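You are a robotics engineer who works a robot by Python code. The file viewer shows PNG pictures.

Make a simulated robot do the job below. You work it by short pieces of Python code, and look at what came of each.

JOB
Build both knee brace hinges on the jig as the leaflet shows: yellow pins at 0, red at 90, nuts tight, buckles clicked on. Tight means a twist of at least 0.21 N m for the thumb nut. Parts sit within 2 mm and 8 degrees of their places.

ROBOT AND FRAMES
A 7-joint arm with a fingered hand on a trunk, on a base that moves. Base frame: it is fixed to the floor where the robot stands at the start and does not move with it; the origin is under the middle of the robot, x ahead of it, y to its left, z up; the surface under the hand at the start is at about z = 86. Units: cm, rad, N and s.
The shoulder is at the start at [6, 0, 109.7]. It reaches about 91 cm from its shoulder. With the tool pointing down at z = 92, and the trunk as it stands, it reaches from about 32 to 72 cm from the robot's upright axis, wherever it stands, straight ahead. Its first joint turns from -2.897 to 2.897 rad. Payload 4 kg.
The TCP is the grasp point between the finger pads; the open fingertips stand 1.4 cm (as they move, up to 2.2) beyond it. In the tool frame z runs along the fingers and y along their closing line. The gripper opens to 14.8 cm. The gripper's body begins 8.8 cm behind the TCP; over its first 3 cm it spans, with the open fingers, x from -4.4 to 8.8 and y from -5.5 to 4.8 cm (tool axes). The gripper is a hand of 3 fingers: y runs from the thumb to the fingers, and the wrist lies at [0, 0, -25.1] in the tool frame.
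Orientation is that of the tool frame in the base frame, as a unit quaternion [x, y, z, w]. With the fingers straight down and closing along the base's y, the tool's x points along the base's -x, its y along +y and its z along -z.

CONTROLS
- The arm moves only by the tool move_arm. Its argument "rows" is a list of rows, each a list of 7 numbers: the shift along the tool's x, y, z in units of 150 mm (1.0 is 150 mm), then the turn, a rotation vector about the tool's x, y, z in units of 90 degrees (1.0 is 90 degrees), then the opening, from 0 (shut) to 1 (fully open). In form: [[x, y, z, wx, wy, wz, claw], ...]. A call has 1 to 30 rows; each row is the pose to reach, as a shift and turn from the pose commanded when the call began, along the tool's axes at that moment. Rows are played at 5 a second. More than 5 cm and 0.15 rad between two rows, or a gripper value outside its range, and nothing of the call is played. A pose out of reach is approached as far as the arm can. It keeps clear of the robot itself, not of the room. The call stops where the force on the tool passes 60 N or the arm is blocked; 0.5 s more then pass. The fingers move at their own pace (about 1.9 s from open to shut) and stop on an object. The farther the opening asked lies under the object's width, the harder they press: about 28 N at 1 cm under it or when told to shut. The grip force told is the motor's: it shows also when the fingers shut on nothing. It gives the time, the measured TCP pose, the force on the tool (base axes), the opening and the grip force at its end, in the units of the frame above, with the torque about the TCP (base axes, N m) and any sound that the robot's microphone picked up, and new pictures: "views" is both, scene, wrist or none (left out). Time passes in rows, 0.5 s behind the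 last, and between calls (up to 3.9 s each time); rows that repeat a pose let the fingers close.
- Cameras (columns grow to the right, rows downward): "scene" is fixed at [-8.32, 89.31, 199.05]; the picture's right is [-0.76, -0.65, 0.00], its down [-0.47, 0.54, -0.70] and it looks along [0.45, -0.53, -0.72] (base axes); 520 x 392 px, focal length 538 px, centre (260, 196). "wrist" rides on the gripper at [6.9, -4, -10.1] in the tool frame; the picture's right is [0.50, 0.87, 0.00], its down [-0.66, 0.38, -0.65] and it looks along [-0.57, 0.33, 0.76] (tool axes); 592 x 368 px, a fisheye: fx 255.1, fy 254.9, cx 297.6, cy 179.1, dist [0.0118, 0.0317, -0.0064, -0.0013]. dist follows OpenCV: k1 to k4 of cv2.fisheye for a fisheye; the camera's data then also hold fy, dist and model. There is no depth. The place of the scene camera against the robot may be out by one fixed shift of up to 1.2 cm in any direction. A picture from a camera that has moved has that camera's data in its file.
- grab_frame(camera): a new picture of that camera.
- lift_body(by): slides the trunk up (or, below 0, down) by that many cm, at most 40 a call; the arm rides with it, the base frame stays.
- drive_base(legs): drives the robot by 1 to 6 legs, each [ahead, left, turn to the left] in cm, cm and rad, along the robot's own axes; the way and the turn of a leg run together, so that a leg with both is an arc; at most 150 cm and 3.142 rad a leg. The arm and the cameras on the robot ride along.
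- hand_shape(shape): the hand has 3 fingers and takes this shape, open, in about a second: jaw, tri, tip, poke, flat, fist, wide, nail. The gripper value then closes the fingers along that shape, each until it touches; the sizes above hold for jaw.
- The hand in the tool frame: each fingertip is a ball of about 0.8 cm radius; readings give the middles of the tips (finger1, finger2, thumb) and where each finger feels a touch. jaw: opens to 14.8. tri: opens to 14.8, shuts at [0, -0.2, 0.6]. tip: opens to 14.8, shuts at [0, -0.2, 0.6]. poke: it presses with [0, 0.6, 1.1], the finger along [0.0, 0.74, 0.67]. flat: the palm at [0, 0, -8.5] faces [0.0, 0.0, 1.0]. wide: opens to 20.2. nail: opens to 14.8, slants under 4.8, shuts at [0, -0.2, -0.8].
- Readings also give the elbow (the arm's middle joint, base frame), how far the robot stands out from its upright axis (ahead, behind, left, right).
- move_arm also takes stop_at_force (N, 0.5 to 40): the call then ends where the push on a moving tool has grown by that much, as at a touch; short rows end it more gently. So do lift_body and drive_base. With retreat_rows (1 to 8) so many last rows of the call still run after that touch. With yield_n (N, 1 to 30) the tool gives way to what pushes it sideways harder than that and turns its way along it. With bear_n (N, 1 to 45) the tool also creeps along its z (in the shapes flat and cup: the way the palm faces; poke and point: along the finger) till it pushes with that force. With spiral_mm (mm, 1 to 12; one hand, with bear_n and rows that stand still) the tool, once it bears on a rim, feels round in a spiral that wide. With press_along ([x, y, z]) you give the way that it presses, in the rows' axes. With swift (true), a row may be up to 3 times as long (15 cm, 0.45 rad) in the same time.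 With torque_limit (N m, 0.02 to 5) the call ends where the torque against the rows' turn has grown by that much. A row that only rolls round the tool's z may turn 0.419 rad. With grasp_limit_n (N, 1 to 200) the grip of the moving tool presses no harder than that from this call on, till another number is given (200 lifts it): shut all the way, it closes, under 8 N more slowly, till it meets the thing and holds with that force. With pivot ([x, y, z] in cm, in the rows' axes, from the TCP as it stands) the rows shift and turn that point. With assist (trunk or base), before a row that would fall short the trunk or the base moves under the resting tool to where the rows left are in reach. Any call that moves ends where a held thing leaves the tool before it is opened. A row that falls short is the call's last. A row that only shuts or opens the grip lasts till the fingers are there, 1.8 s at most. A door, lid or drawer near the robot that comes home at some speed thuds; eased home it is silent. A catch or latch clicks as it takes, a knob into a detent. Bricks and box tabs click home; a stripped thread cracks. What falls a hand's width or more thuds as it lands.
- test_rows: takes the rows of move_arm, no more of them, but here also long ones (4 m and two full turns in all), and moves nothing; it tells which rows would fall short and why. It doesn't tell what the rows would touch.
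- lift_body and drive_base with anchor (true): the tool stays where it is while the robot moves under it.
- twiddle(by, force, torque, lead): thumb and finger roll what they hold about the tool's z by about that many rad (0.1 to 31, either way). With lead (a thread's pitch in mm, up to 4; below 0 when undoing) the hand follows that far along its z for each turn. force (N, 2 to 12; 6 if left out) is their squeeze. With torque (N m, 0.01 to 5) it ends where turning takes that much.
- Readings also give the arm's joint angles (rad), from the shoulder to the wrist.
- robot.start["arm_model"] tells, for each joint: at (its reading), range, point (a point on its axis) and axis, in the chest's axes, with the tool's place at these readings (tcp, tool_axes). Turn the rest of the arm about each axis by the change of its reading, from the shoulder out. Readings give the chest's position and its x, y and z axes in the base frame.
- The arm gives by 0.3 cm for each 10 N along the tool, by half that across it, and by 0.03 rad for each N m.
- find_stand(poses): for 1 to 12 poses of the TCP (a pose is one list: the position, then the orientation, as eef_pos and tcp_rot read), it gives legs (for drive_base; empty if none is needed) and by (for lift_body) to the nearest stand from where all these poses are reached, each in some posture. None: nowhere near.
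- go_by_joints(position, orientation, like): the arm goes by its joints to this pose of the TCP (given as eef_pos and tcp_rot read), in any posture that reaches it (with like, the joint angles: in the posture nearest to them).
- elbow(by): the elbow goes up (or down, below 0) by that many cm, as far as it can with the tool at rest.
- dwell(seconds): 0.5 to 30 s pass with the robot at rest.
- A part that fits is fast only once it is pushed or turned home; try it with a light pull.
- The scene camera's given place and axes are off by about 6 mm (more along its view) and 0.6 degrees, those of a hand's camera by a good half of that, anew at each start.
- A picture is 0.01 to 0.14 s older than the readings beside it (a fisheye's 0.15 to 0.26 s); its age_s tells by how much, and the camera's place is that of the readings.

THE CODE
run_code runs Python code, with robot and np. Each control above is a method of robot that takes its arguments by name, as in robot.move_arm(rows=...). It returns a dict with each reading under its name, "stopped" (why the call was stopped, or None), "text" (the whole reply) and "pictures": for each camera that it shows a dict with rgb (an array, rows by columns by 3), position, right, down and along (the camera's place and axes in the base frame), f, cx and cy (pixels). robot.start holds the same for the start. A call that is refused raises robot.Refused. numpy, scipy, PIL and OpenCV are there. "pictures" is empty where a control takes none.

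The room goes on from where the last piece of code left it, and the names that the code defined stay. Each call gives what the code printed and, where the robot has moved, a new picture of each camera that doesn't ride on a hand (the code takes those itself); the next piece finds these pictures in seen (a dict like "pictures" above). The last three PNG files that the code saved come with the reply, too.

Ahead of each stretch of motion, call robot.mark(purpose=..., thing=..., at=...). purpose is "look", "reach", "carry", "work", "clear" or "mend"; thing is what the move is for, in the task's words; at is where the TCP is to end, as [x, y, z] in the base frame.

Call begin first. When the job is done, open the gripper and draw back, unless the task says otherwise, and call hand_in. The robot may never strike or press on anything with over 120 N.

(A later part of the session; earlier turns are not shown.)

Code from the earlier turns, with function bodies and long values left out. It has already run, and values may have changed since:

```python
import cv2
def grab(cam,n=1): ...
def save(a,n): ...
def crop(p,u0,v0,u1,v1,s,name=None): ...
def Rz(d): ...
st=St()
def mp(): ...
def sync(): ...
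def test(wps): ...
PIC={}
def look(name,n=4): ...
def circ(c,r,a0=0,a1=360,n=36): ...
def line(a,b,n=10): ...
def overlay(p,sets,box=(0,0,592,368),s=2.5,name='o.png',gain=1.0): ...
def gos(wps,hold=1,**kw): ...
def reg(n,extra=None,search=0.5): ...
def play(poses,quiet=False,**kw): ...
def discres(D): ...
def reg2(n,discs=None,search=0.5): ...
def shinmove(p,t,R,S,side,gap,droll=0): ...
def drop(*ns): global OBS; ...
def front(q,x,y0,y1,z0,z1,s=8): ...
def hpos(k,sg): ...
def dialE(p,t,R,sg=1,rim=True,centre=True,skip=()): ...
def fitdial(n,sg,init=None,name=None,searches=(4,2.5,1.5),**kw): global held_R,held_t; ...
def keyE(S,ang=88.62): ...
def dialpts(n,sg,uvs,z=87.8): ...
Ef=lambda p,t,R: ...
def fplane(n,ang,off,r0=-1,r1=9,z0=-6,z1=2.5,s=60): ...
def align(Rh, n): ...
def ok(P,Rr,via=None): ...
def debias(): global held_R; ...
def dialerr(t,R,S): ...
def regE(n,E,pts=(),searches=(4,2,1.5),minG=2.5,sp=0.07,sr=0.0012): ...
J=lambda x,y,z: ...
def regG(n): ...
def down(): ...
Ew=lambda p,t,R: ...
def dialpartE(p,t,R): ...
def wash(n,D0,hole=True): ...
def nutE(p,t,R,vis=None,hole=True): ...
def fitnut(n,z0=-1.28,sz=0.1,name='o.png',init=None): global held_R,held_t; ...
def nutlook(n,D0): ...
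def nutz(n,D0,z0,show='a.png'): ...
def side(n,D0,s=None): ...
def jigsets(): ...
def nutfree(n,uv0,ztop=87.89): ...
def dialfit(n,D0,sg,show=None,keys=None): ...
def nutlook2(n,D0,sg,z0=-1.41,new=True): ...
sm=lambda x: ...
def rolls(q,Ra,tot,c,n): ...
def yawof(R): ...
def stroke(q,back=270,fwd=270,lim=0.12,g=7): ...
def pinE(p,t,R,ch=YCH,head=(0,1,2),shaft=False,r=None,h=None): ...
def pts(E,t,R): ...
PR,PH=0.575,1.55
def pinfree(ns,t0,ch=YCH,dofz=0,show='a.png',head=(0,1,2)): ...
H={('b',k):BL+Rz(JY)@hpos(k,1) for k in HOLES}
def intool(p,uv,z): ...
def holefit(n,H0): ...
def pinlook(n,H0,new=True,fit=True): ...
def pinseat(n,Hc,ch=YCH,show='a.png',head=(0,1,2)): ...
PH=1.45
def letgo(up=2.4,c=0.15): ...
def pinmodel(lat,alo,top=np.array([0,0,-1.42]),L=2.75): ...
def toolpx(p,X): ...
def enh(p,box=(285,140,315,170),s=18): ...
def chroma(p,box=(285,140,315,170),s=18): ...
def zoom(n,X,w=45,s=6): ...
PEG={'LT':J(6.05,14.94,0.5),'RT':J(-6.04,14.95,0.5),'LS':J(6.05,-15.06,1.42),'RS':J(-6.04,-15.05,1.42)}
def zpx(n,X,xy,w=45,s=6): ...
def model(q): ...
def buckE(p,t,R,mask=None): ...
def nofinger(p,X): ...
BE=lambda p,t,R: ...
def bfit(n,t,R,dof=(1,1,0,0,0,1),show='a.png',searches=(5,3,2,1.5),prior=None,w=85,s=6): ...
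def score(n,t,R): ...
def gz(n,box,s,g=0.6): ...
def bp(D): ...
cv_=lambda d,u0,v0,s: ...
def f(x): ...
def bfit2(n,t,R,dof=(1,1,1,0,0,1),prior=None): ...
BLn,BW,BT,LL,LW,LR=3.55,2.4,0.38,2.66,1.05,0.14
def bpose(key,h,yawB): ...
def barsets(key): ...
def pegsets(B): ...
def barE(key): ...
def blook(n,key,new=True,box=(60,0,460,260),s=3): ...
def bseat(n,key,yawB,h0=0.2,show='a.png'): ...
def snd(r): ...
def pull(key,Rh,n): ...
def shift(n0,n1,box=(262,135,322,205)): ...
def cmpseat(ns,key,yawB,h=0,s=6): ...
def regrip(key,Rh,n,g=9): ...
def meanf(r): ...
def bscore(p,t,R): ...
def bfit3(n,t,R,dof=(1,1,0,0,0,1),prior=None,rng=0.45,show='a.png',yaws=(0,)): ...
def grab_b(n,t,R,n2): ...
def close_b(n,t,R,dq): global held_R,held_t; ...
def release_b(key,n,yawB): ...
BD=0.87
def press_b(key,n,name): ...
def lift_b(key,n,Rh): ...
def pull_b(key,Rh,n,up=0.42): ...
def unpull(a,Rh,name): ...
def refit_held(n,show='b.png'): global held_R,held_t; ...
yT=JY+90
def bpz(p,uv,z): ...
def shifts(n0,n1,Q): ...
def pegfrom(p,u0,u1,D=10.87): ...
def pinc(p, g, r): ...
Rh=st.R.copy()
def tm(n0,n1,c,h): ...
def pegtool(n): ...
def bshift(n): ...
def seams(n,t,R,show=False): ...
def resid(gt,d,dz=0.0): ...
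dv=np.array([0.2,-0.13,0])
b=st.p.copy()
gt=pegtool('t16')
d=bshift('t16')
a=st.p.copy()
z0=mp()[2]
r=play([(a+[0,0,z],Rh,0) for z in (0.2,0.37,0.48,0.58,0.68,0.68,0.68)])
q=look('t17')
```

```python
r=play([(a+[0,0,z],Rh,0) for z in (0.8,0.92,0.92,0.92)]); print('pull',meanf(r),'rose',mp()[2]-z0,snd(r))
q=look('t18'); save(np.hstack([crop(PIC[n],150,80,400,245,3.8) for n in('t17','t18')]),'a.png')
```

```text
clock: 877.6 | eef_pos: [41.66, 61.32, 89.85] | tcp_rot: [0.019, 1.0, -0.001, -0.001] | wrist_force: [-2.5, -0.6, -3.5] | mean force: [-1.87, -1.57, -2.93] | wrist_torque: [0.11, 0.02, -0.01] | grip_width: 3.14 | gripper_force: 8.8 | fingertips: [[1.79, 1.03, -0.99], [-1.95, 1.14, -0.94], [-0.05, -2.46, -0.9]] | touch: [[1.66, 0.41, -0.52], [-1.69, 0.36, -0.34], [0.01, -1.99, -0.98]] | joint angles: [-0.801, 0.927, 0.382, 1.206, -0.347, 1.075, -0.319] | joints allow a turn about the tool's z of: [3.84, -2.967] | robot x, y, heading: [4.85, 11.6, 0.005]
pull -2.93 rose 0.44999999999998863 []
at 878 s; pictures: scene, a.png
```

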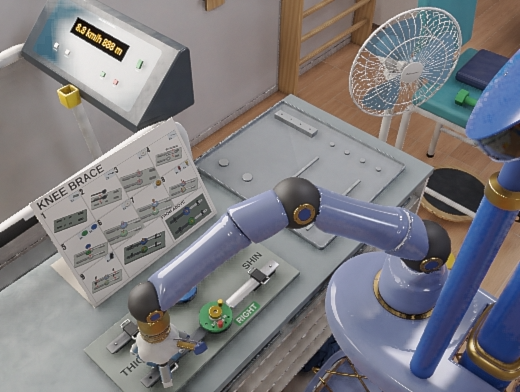

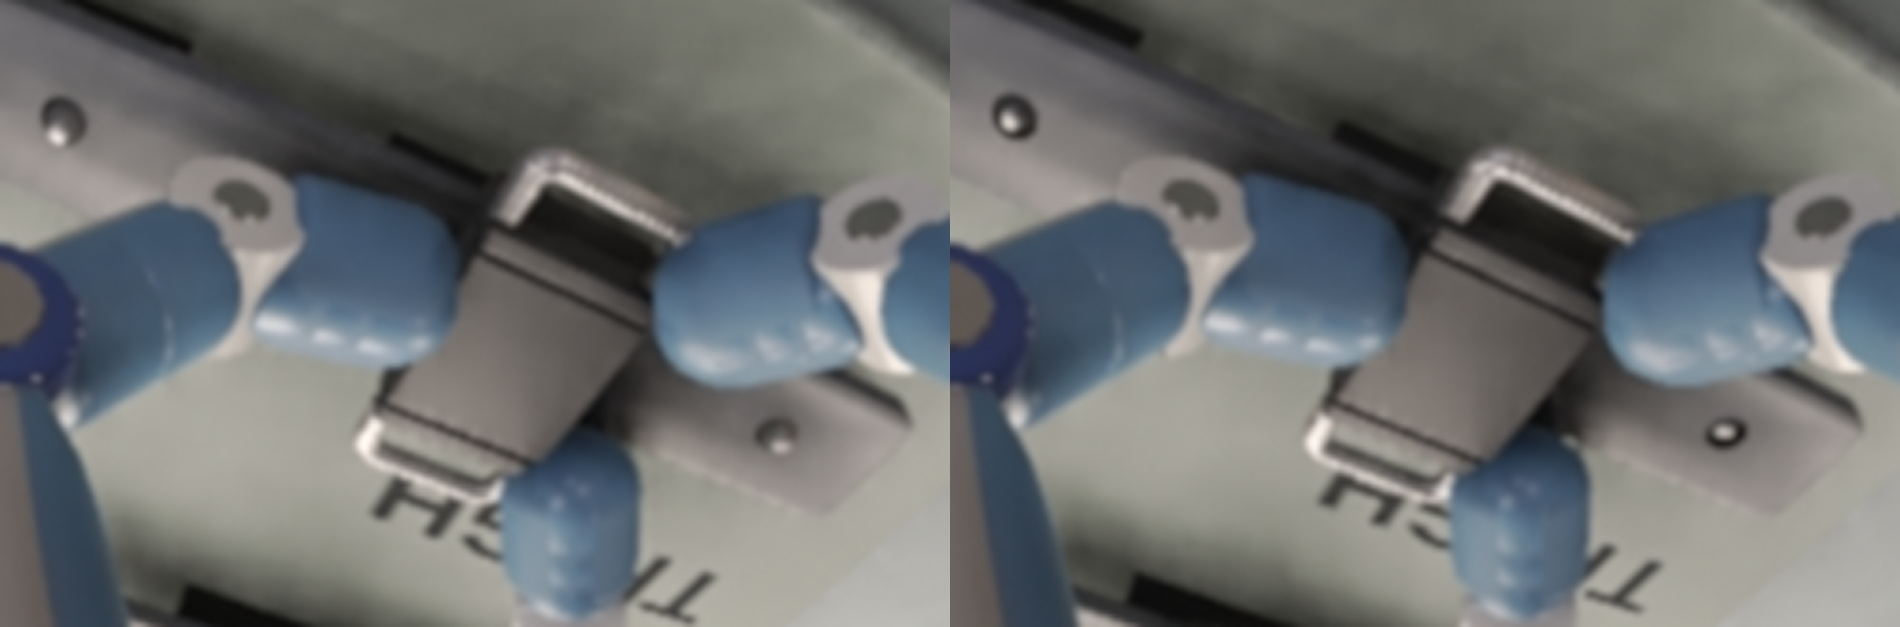

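```python
r=play([(a+[0,0,z],Rh,0) for z in (0.75,0.58,0.44,0.36)]); print(snd(r))
a2=st.p.copy()
robot.mark(purpose='clear',thing='right thigh buckle',at=[float(x) for x in mp()+[0,0,2.4]])
r=play([(a2,Rh,0.25),(a2+[0,0,0.06],Rh,0.28),(a2+[0,0,0.16],Rh,0.28),(a2+[0,0,0.9],Rh,0.29),(a2+[0,0,1.8],Rh,0.29),(a2+[0,0,2.4],Rh,0.29)]); print(snd(r))
sync()
p=look('t19'); reg('t19'); print(p['P'])
cmpseat(('t8','t9','t19'),'RT',yT,s=7)
crop(p,60,20,460,300,3.6,'b.png');
```

```text
clock: 878.6 | eef_pos: [41.75, 61.35, 89.53] | tcp_rot: [0.019, 1.0, -0.001, -0.001] | wrist_force: [-0.4, -0.5, 1.0] | wrist_torque: [0.1, 0.05, 0.0] | grip_width: 3.14 | gripper_force: 9.2 | fingertips: [[1.79, 1.03, -0.99], [-1.95, 1.14, -0.94], [-0.05, -2.46, -0.9]] | touch: [[1.71, 0.4, -0.51], [-1.64, 0.32, -0.31], [-0.03, -2.04, -0.79]] | joint angles: [-0.801, 0.929, 0.38, 1.213, -0.349, 1.066, -0.318] | joints allow a turn about the tool's z of: [4.014, -2.967] | robot x, y, heading: [4.86, 11.6, 0.005]
[]
clock: 881.1 | eef_pos: [41.7, 61.17, 91.9] | tcp_rot: [0.019, 1.0, -0.003, 0.0] | wrist_force: [-0.5, -0.2, 0.1] | wrist_torque: [0.02, -0.02, -0.06] | grip_width: 4.1 | gripper_force: 0.2 | fingertips: [[2.53, 1.4, -0.78], [-2.54, 1.39, -0.79], [0.01, -3.01, -0.76]] | joint angles: [-0.799, 0.899, 0.387, 1.192, -0.339, 1.117, -0.326] | joints allow a turn about the tool's z of: [3.84, -2.967] | robot x, y, heading: [4.85, 11.6, 0.005]
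[]
reg t19 0 [-0.001 -0.013 -0.005] [-0.011  0.007 -0.017] sd [0.05  0.027 0.053] med 0.03 cmd-act [-0.05  -0.04   0.025]
{'jH': 0.02}
[41.75  61.21  91.875]
at 881 s; pictures: scene, a.png, b.png
```

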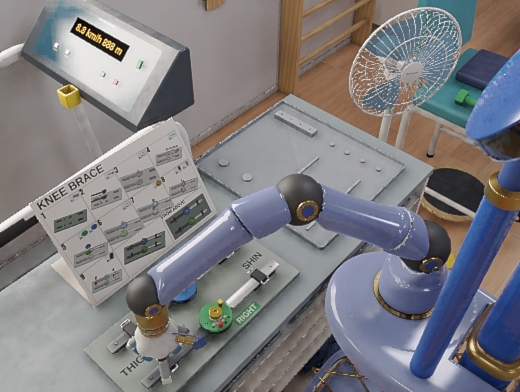

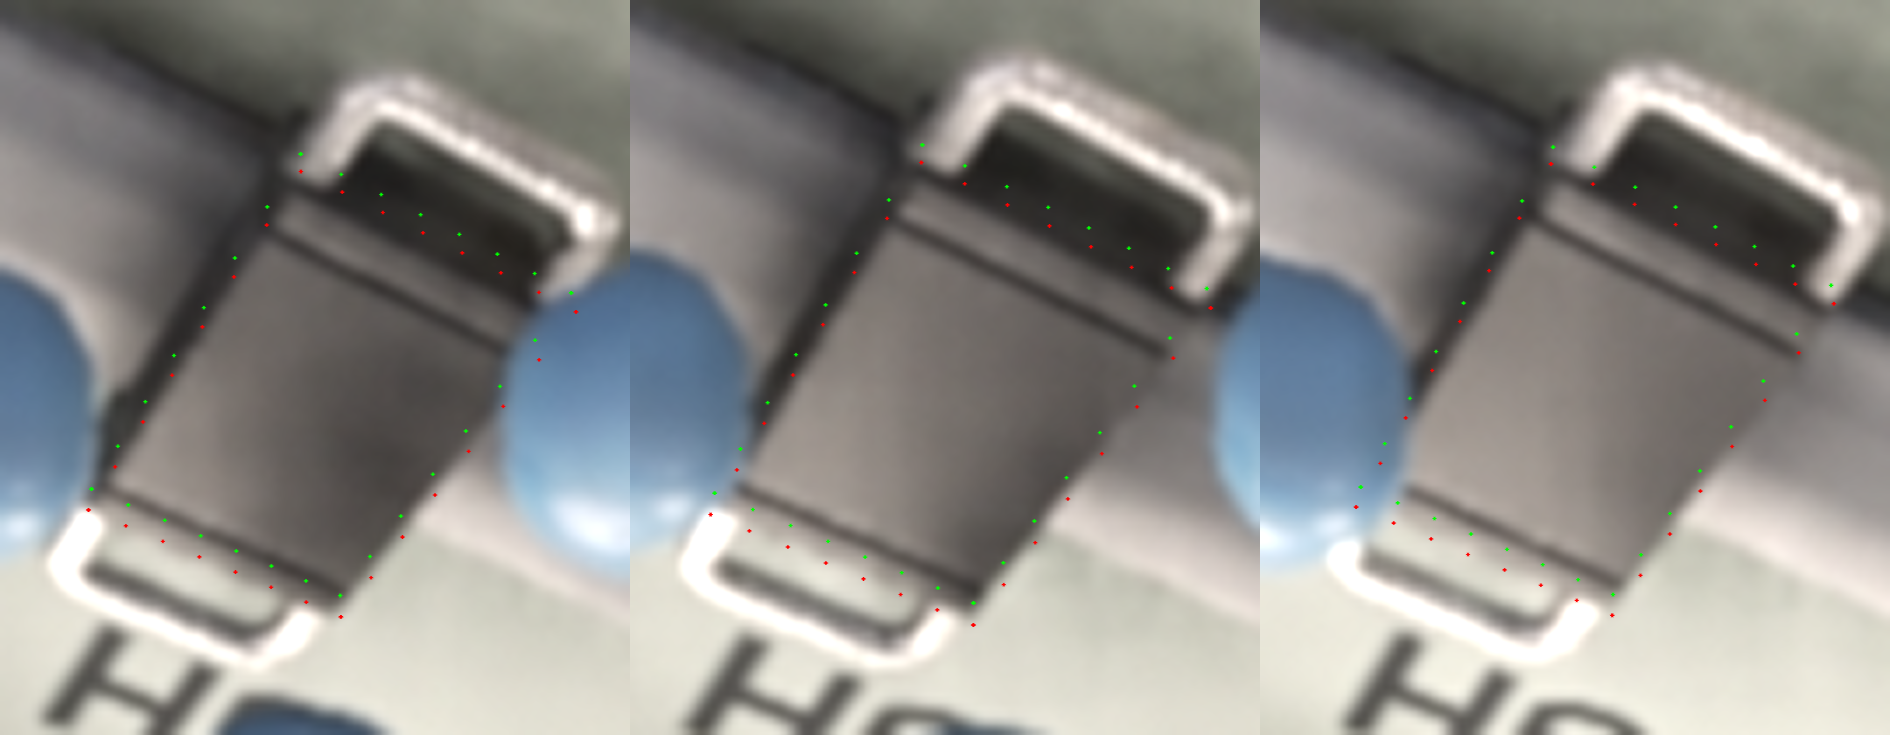

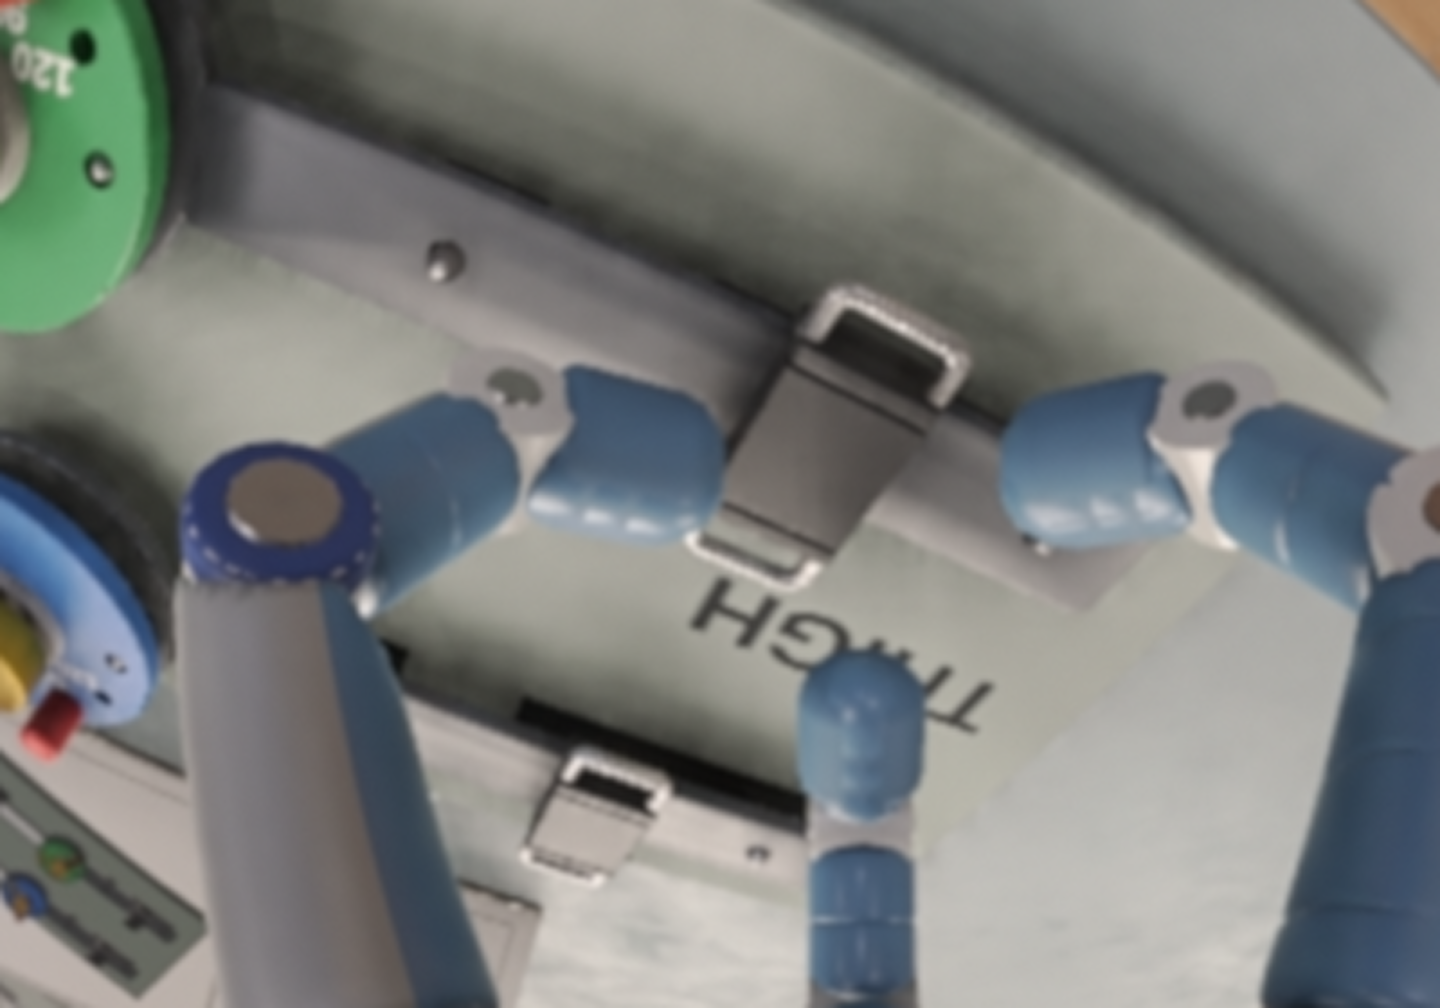

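```python
robot.mark(purpose='clear',thing='finished hinges',at=[44.0,18.0,106.0])
wps=[(st.p+[0,-0.5,4],Rh,0.45,2.2),((44,44,100.5),Rh,1.0)]
test(wps); r=gos(wps,v=3.5,hold=0); print(snd(r))
p=look('u1'); reg('u1'); crop(p,0,0,592,368,3.2,'a.png');
```

```text
9 every row is in reach
fingertips at the last pose, as now bent (base frame): [[41.5, 45.4, 101.2], [46.5, 45.3, 101.3], [43.9, 41.0, 101.3]]
clock: 883.3 | eef_pos: [44.12, 44.1, 100.48] | tcp_rot: [0.015, 1.0, 0.001, 0.002] | wrist_force: [0.0, 0.4, -0.5] | wrist_torque: [-0.03, -0.02, 0.0] | grip_width: 11.06 | gripper_force: 0.0 | fingertips: [[5.69, 3.37, 0.6], [-5.79, 3.29, 0.58], [0.04, -6.65, 0.64]] | joint angles: [-0.428, 0.44, 0.44, 1.716, -0.215, 1.028, -0.595] | joints allow a turn about the tool's z of: [4.538, -3.142] | robot x, y, heading: [4.85, 11.6, 0.005]
[]
reg u1 0 [ 0.026 -0.067  0.019] [-0.463  0.052  0.143] sd [0.019 0.031 0.022] med 0.14 cmd-act [-0.134 -0.074  0.103]
{'jH': 0.09, 'jG': 0.09, 'jT': 0.08, 'jS': 0.06, 'jN': 0.07, 'jHI': 0.09, 'jl0': 1.53, 'js0': 0.03, 'js1': 0.06, 'js2': 0.04, 'js3': 0.08}
at 884 s; pictures: scene, a.png
```

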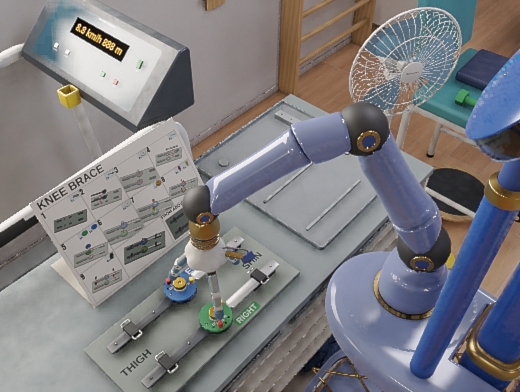

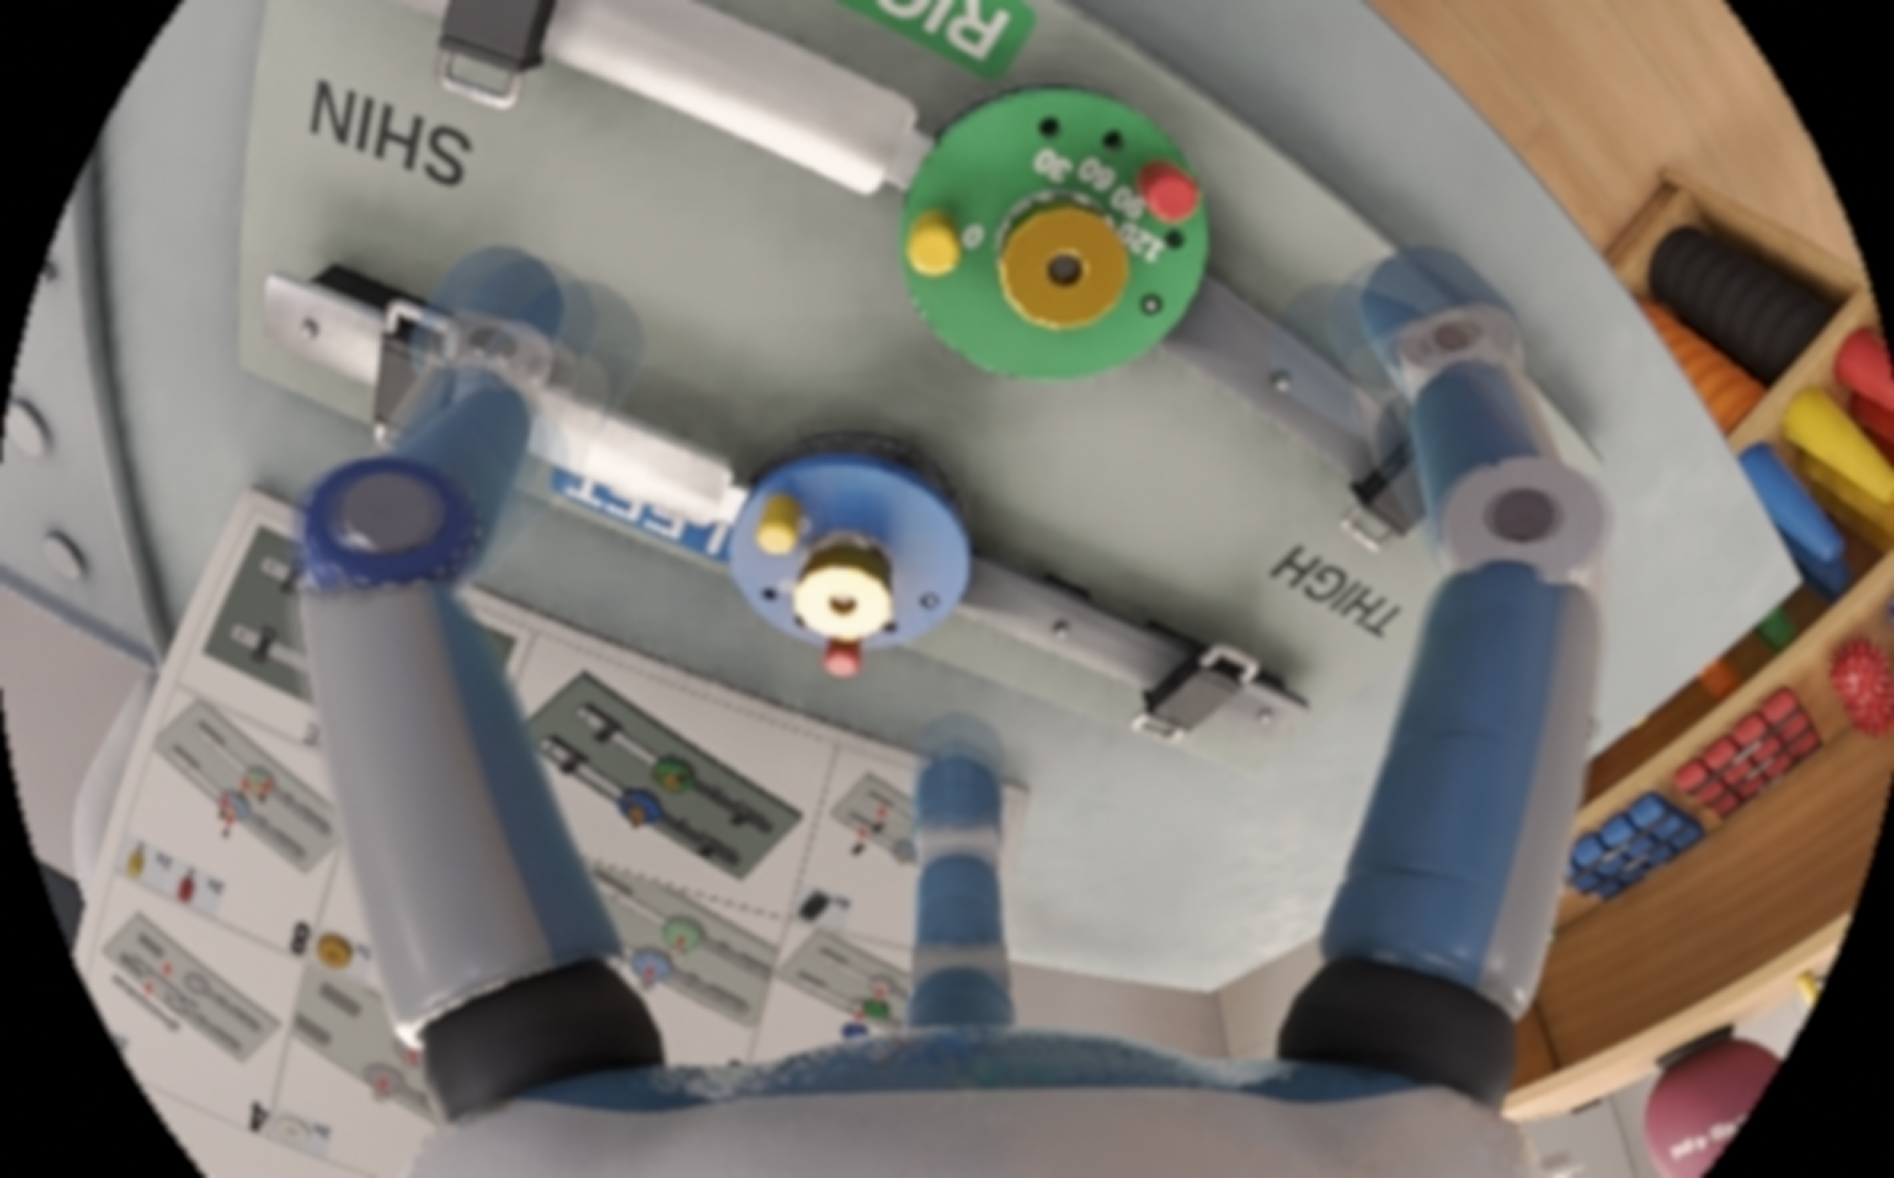

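```python
print({k:(v if not isinstance(v,dict) else {kk:np.round(vv,2) for kk,vv in v.items()}) for k,v in H.items()})
p=look('u2',6); reg('u2')
l,w=BLn/2,BW/2
C=np.vstack([line(np.array(a_),np.array(b_),8)[0] for a_,b_ in(((l,w,0),(l,-w,0)),((l,-w,0),(-l,-w,0)),((-l,-w,0),(-l,w,0)),((-l,w,0),(l,w,0)))])@Rz(yT).T
sets=[np.vstack([C+PEG[k]+[0,0,BD+0.1] for k in PEG]),np.vstack([barsets(k)[0] for k in PEG])]
overlay(p,sets,(60,0,480,245),4.5,'a.png');
```

```text
{('b', 'key'): array([53.611, 48.13 , 90.951]), ('b', '120'): array([55.339, 47.53 , 90.951]), ('b', '90'): array([56.298, 46.308, 90.951]), ('b', '60'): array([56.517, 44.771, 90.951]), ('b', '30'): array([55.938, 43.33 , 90.951]), ('b', '0'): array([52.182, 42.455, 90.951]), ('g', 'key'): array([41.524, 48.43 , 90.951]), ('g', '120'): array([39.769, 47.915, 90.951]), ('g', '90'): array([38.753, 46.741, 90.951]), ('g', '60'): array([38.46 , 45.216, 90.951]), ('g', '30'): array([38.969, 43.748, 90.951]), ('g', '0'): array([42.678, 42.693, 90.951])}
reg u2 0 [ 0.028 -0.076  0.017] [-0.552  0.048  0.225] sd [0.019 0.032 0.022] med 0.18 cmd-act [-0.136 -0.065  0.104]
{'jH': 0.09, 'jG': 0.06, 'jT': 0.1, 'jS': 0.06, 'jN': 0.09, 'jHI': 0.09, 'jl0': 1.56, 'js0': 0.02, 'js1': 0.03, 'js2': 0.06, 'js3': 0.08}
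at 884 s; pictures: a.png
```

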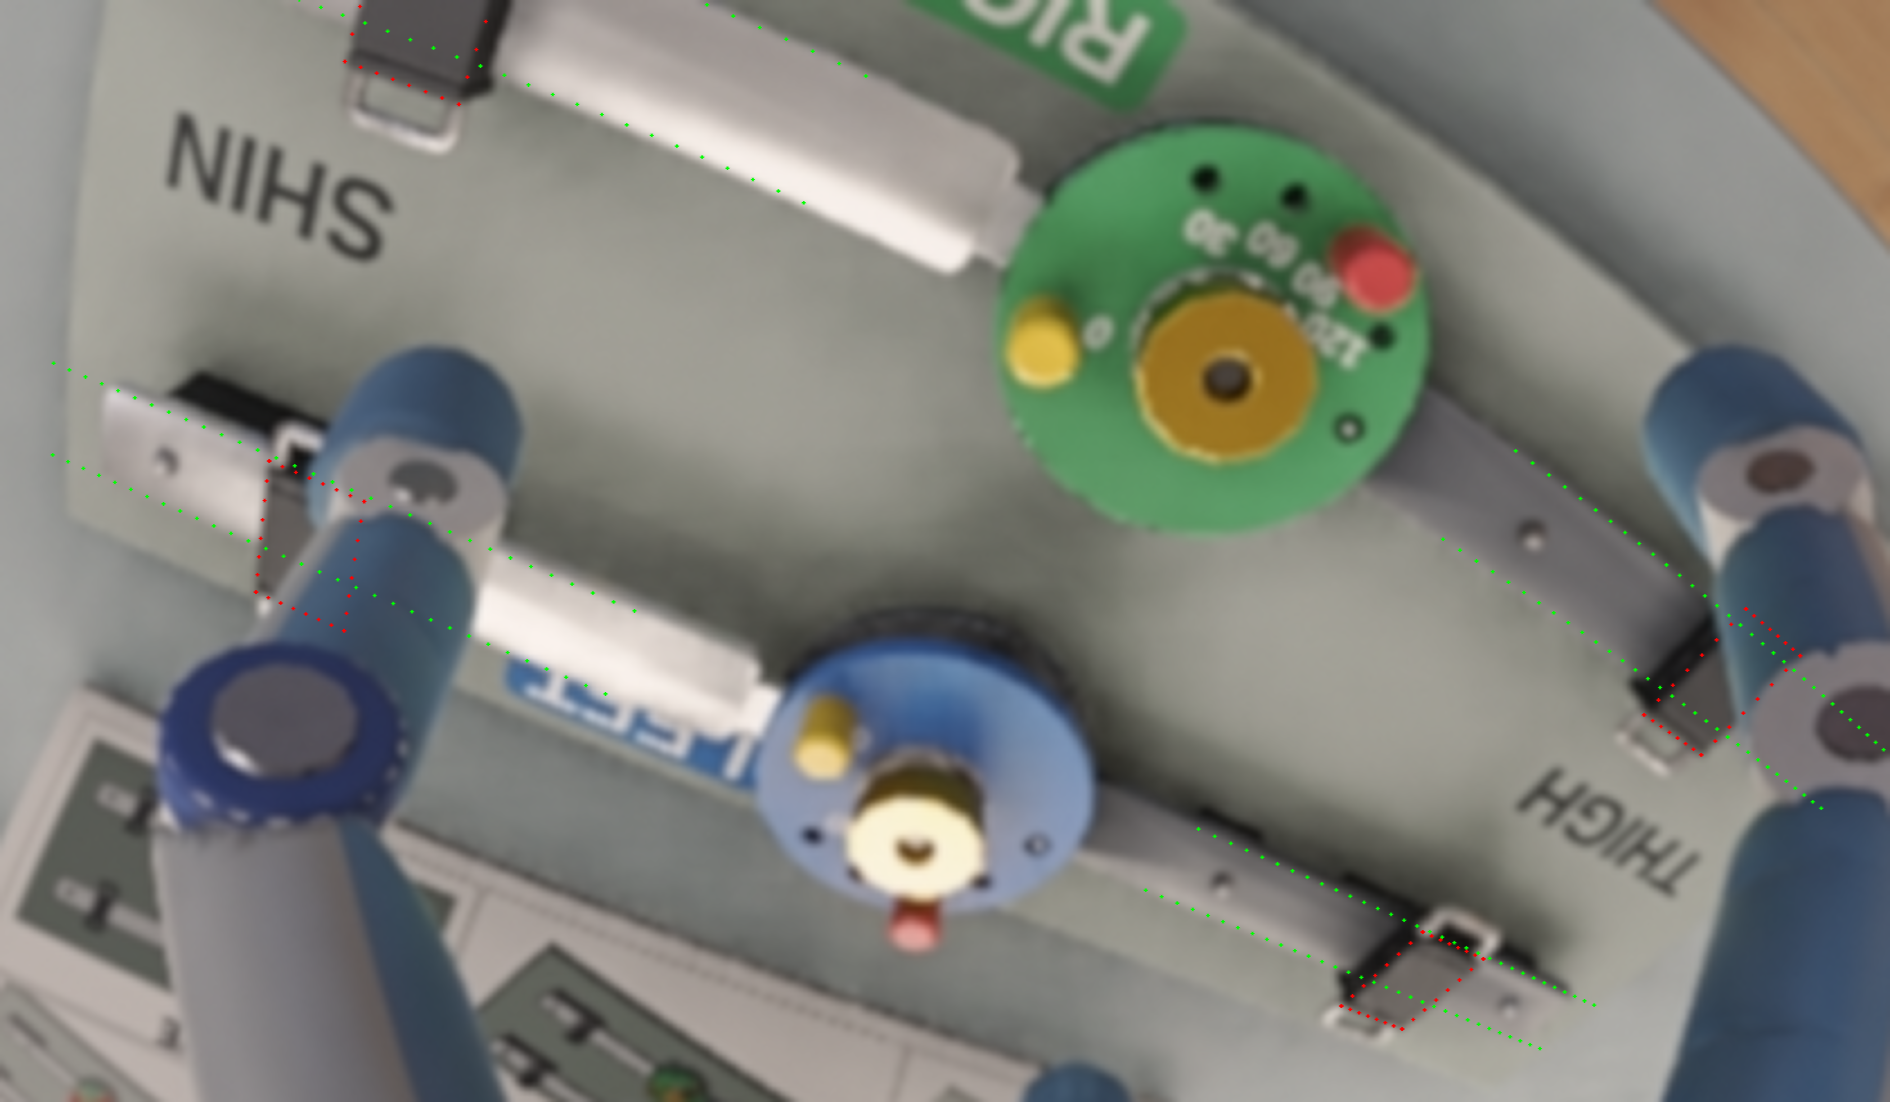

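```python
p=PIC['u2']; print(PH,PR)
S=[np.vstack([circ(H[k]+[0,0,PH],PR,n=14)[0] for k in(('b','0'),('b','90'),('g','0'),('g','90'))]),np.vstack([H[k] for k in H])]
a_=overlay(p,S,(275,20,385,125),8.5,None); b_=overlay(p,S,(215,125,325,230),8.5,None); save(np.hstack([a_,b_]),'a.png')
wps=[((44,18,106),Rh,1.0)]
r=gos(wps,v=4,hold=0); print(snd(r))
p=look('u3'); reg('u3'); overlay(p,sets,(0,0,592,368),3.2,'b.png');
```

```text
1.45 0.575
clock: 886.0 | eef_pos: [43.89, 17.93, 106.04] | tcp_rot: [0.015, 1.0, 0.001, 0.002] | wrist_force: [0.0, 0.0, 0.2] | wrist_torque: [0.02, 0.0, -0.02] | grip_width: 14.81 | gripper_force: 0.1 | fingertips: [[7.05, 4.07, 0.68], [-7.09, 4.14, 0.54], [-0.01, -8.33, 0.58]] | joint angles: [0.07, -0.003, 0.248, 2.084, 0.002, 1.056, -1.36] | joints allow a turn about the tool's z of: [4.363, -1.571] | robot x, y, heading: [4.85, 11.6, 0.005]
[]
reg u3 0 [ 0.032  0.128 -0.002] [ 0.007 -0.001  0.364] sd [0.03  0.033 0.052] med 0.24 cmd-act [ 0.016 -0.114  0.031]
{'jS': 0.1, 'jN': 0.07, 'jHI': 0.1, 'jl0': 0.5, 'jl1': 0.18, 'jl2': 0.06, 'jl3': 0.2, 'jl4': 0.15, 'js0': 0.16, 'js1': 0.03, 'js2': 0.1, 'js3': 0.17}
at 886 s; pictures: scene, a.png, b.png
```

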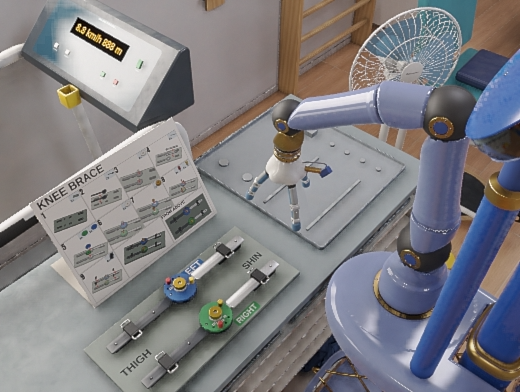

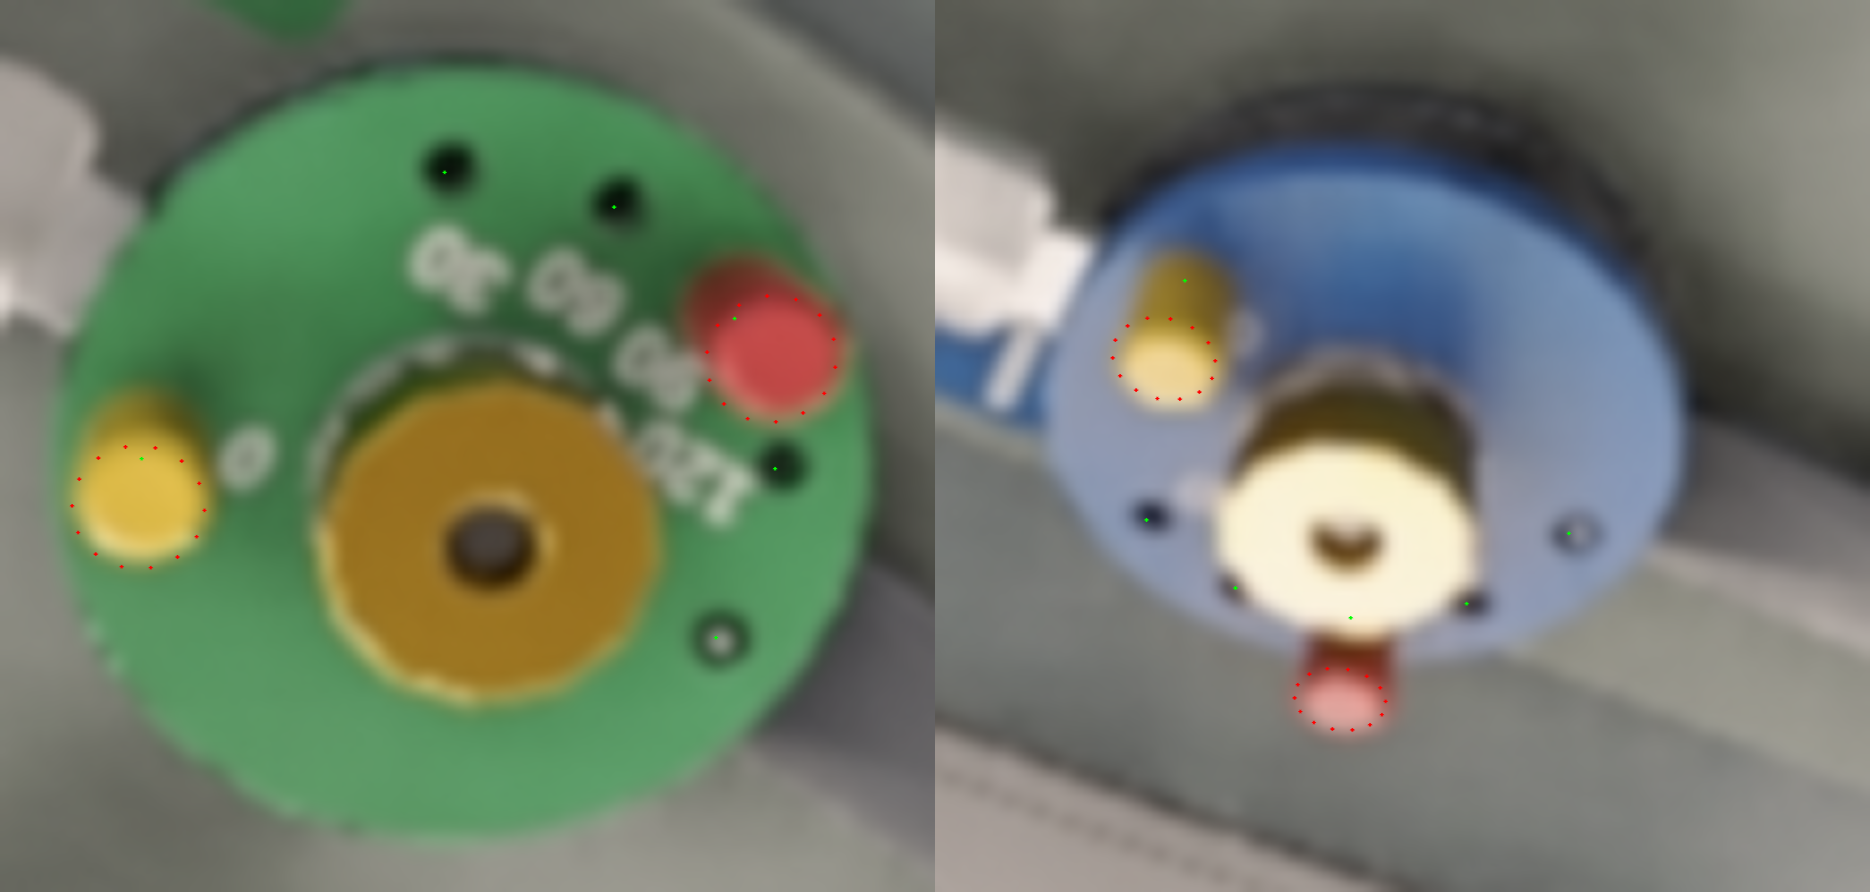

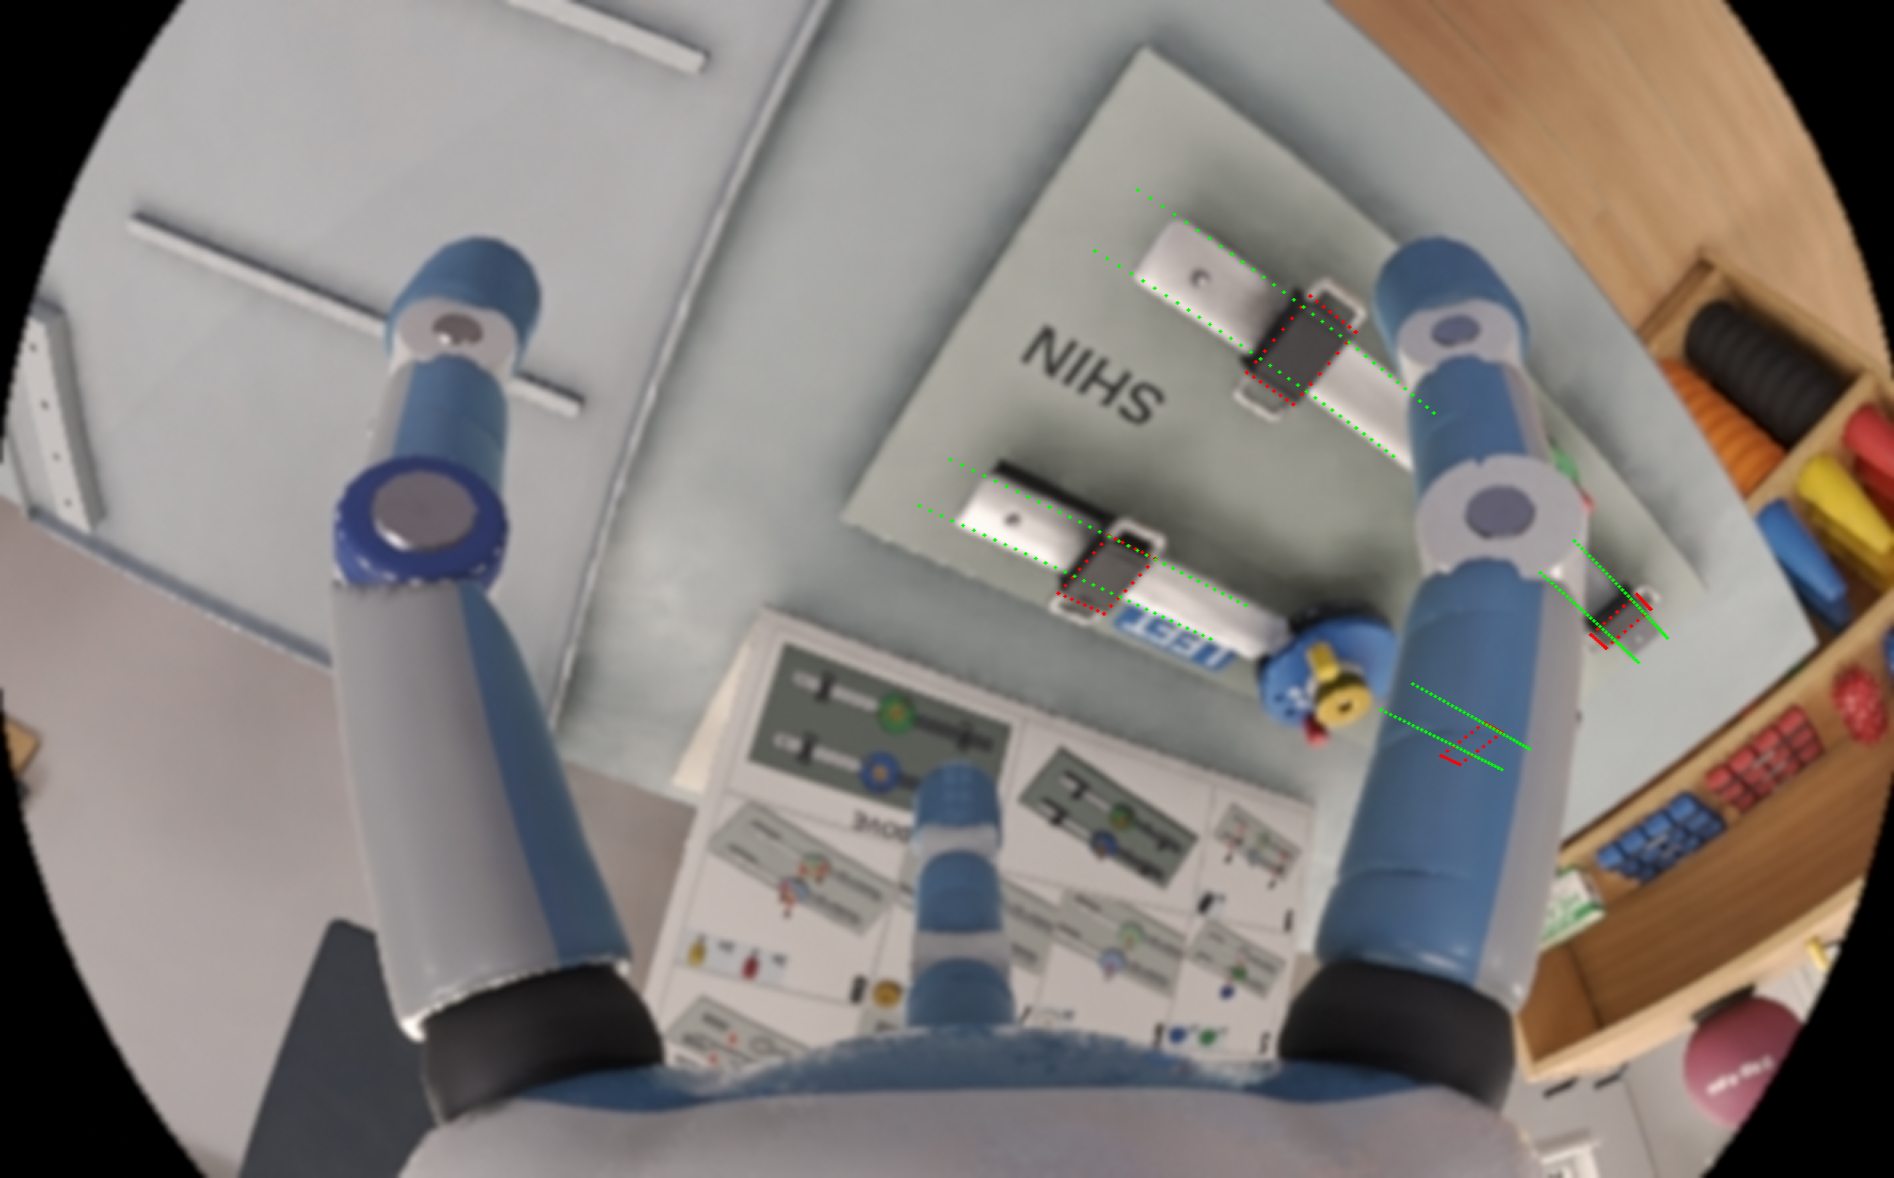

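```python
s0=robot.start['pictures']['scene']['rgb']; s1=grab('scene')['rgb']
save(cv2.resize(np.hstack([np.asarray(s0,np.float32),np.asarray(s1,np.float32)]),None,fx=1.85,fy=1.85,interpolation=cv2.INTER_CUBIC),'a.png')
save(cv2.resize(np.asarray(s1,np.float32)[215:392,75:310],None,fx=6,fy=6,interpolation=cv2.INTER_CUBIC),'b.png')
```

```text
at 886 s; pictures: a.png, b.png
```

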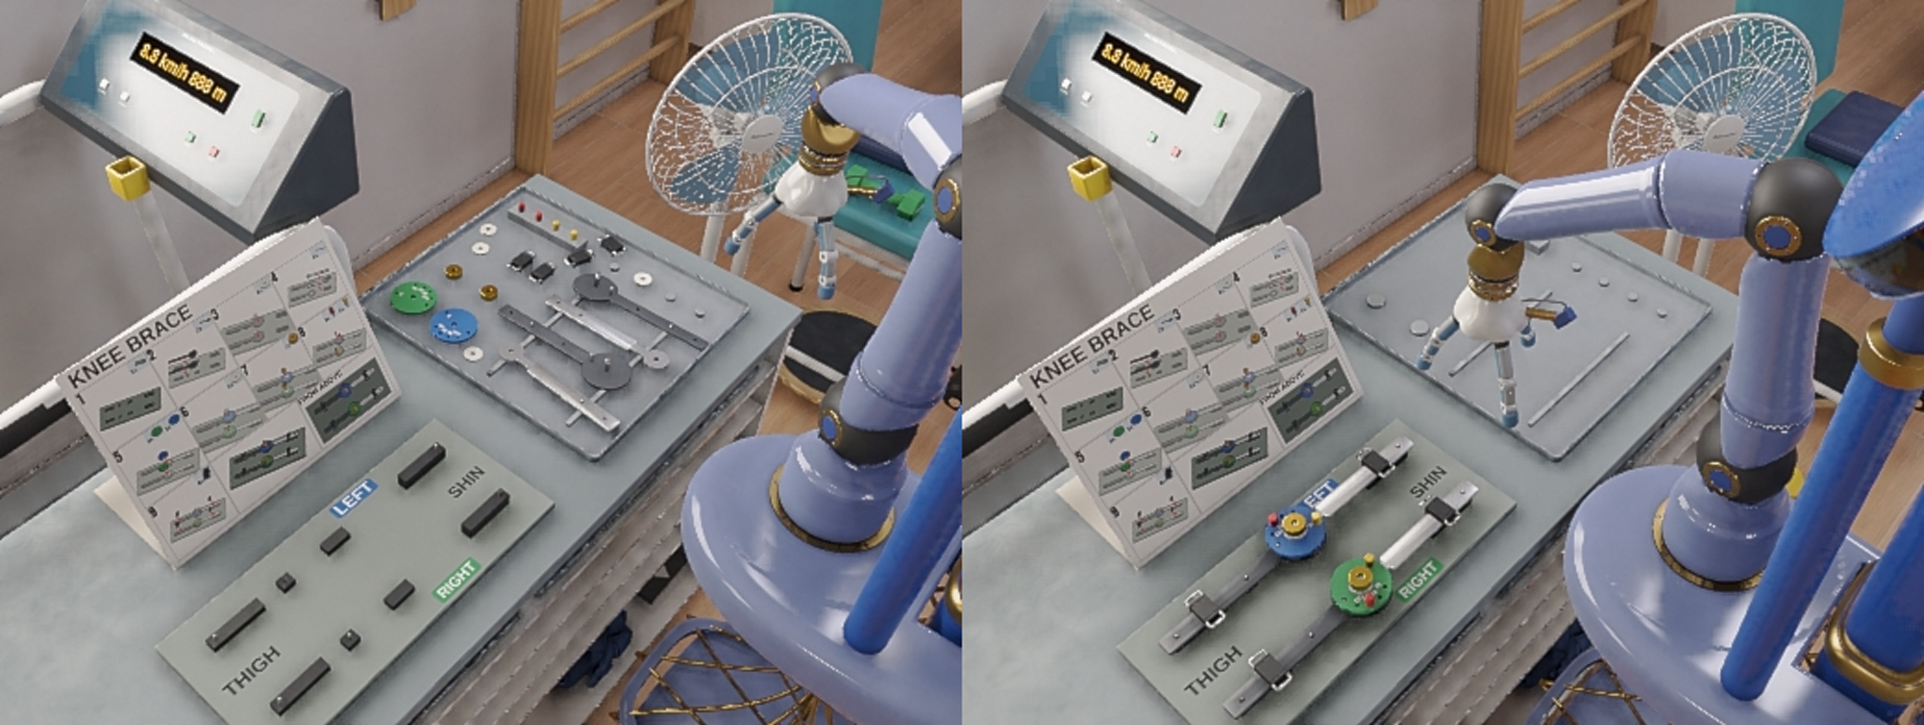

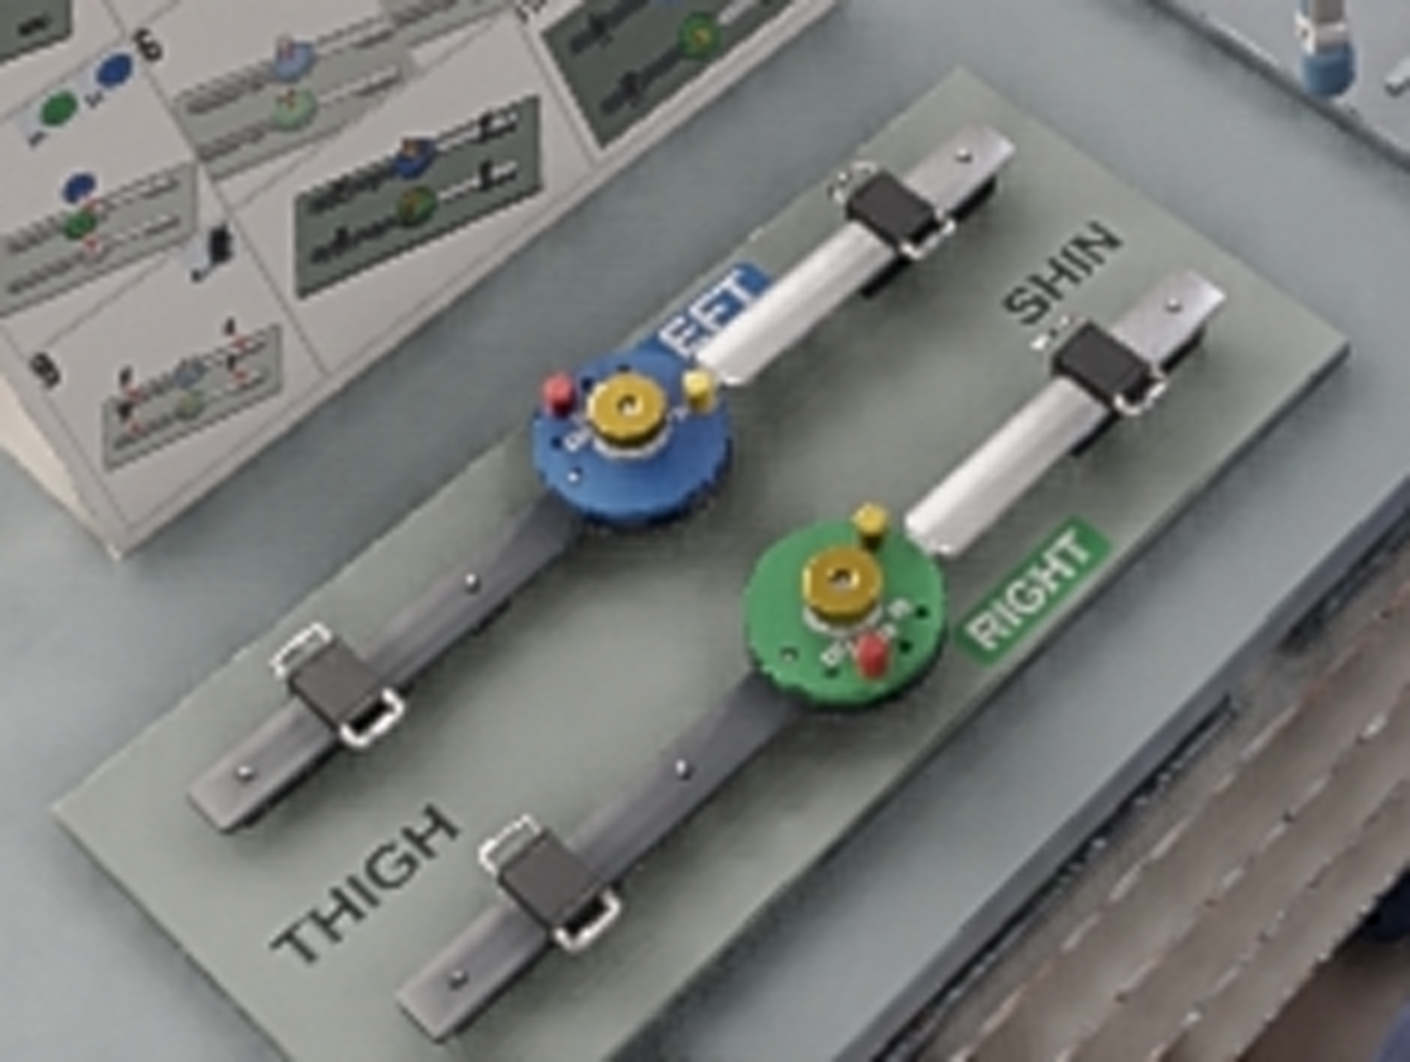

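Request:
hand_in()

```text
Handed in.
```

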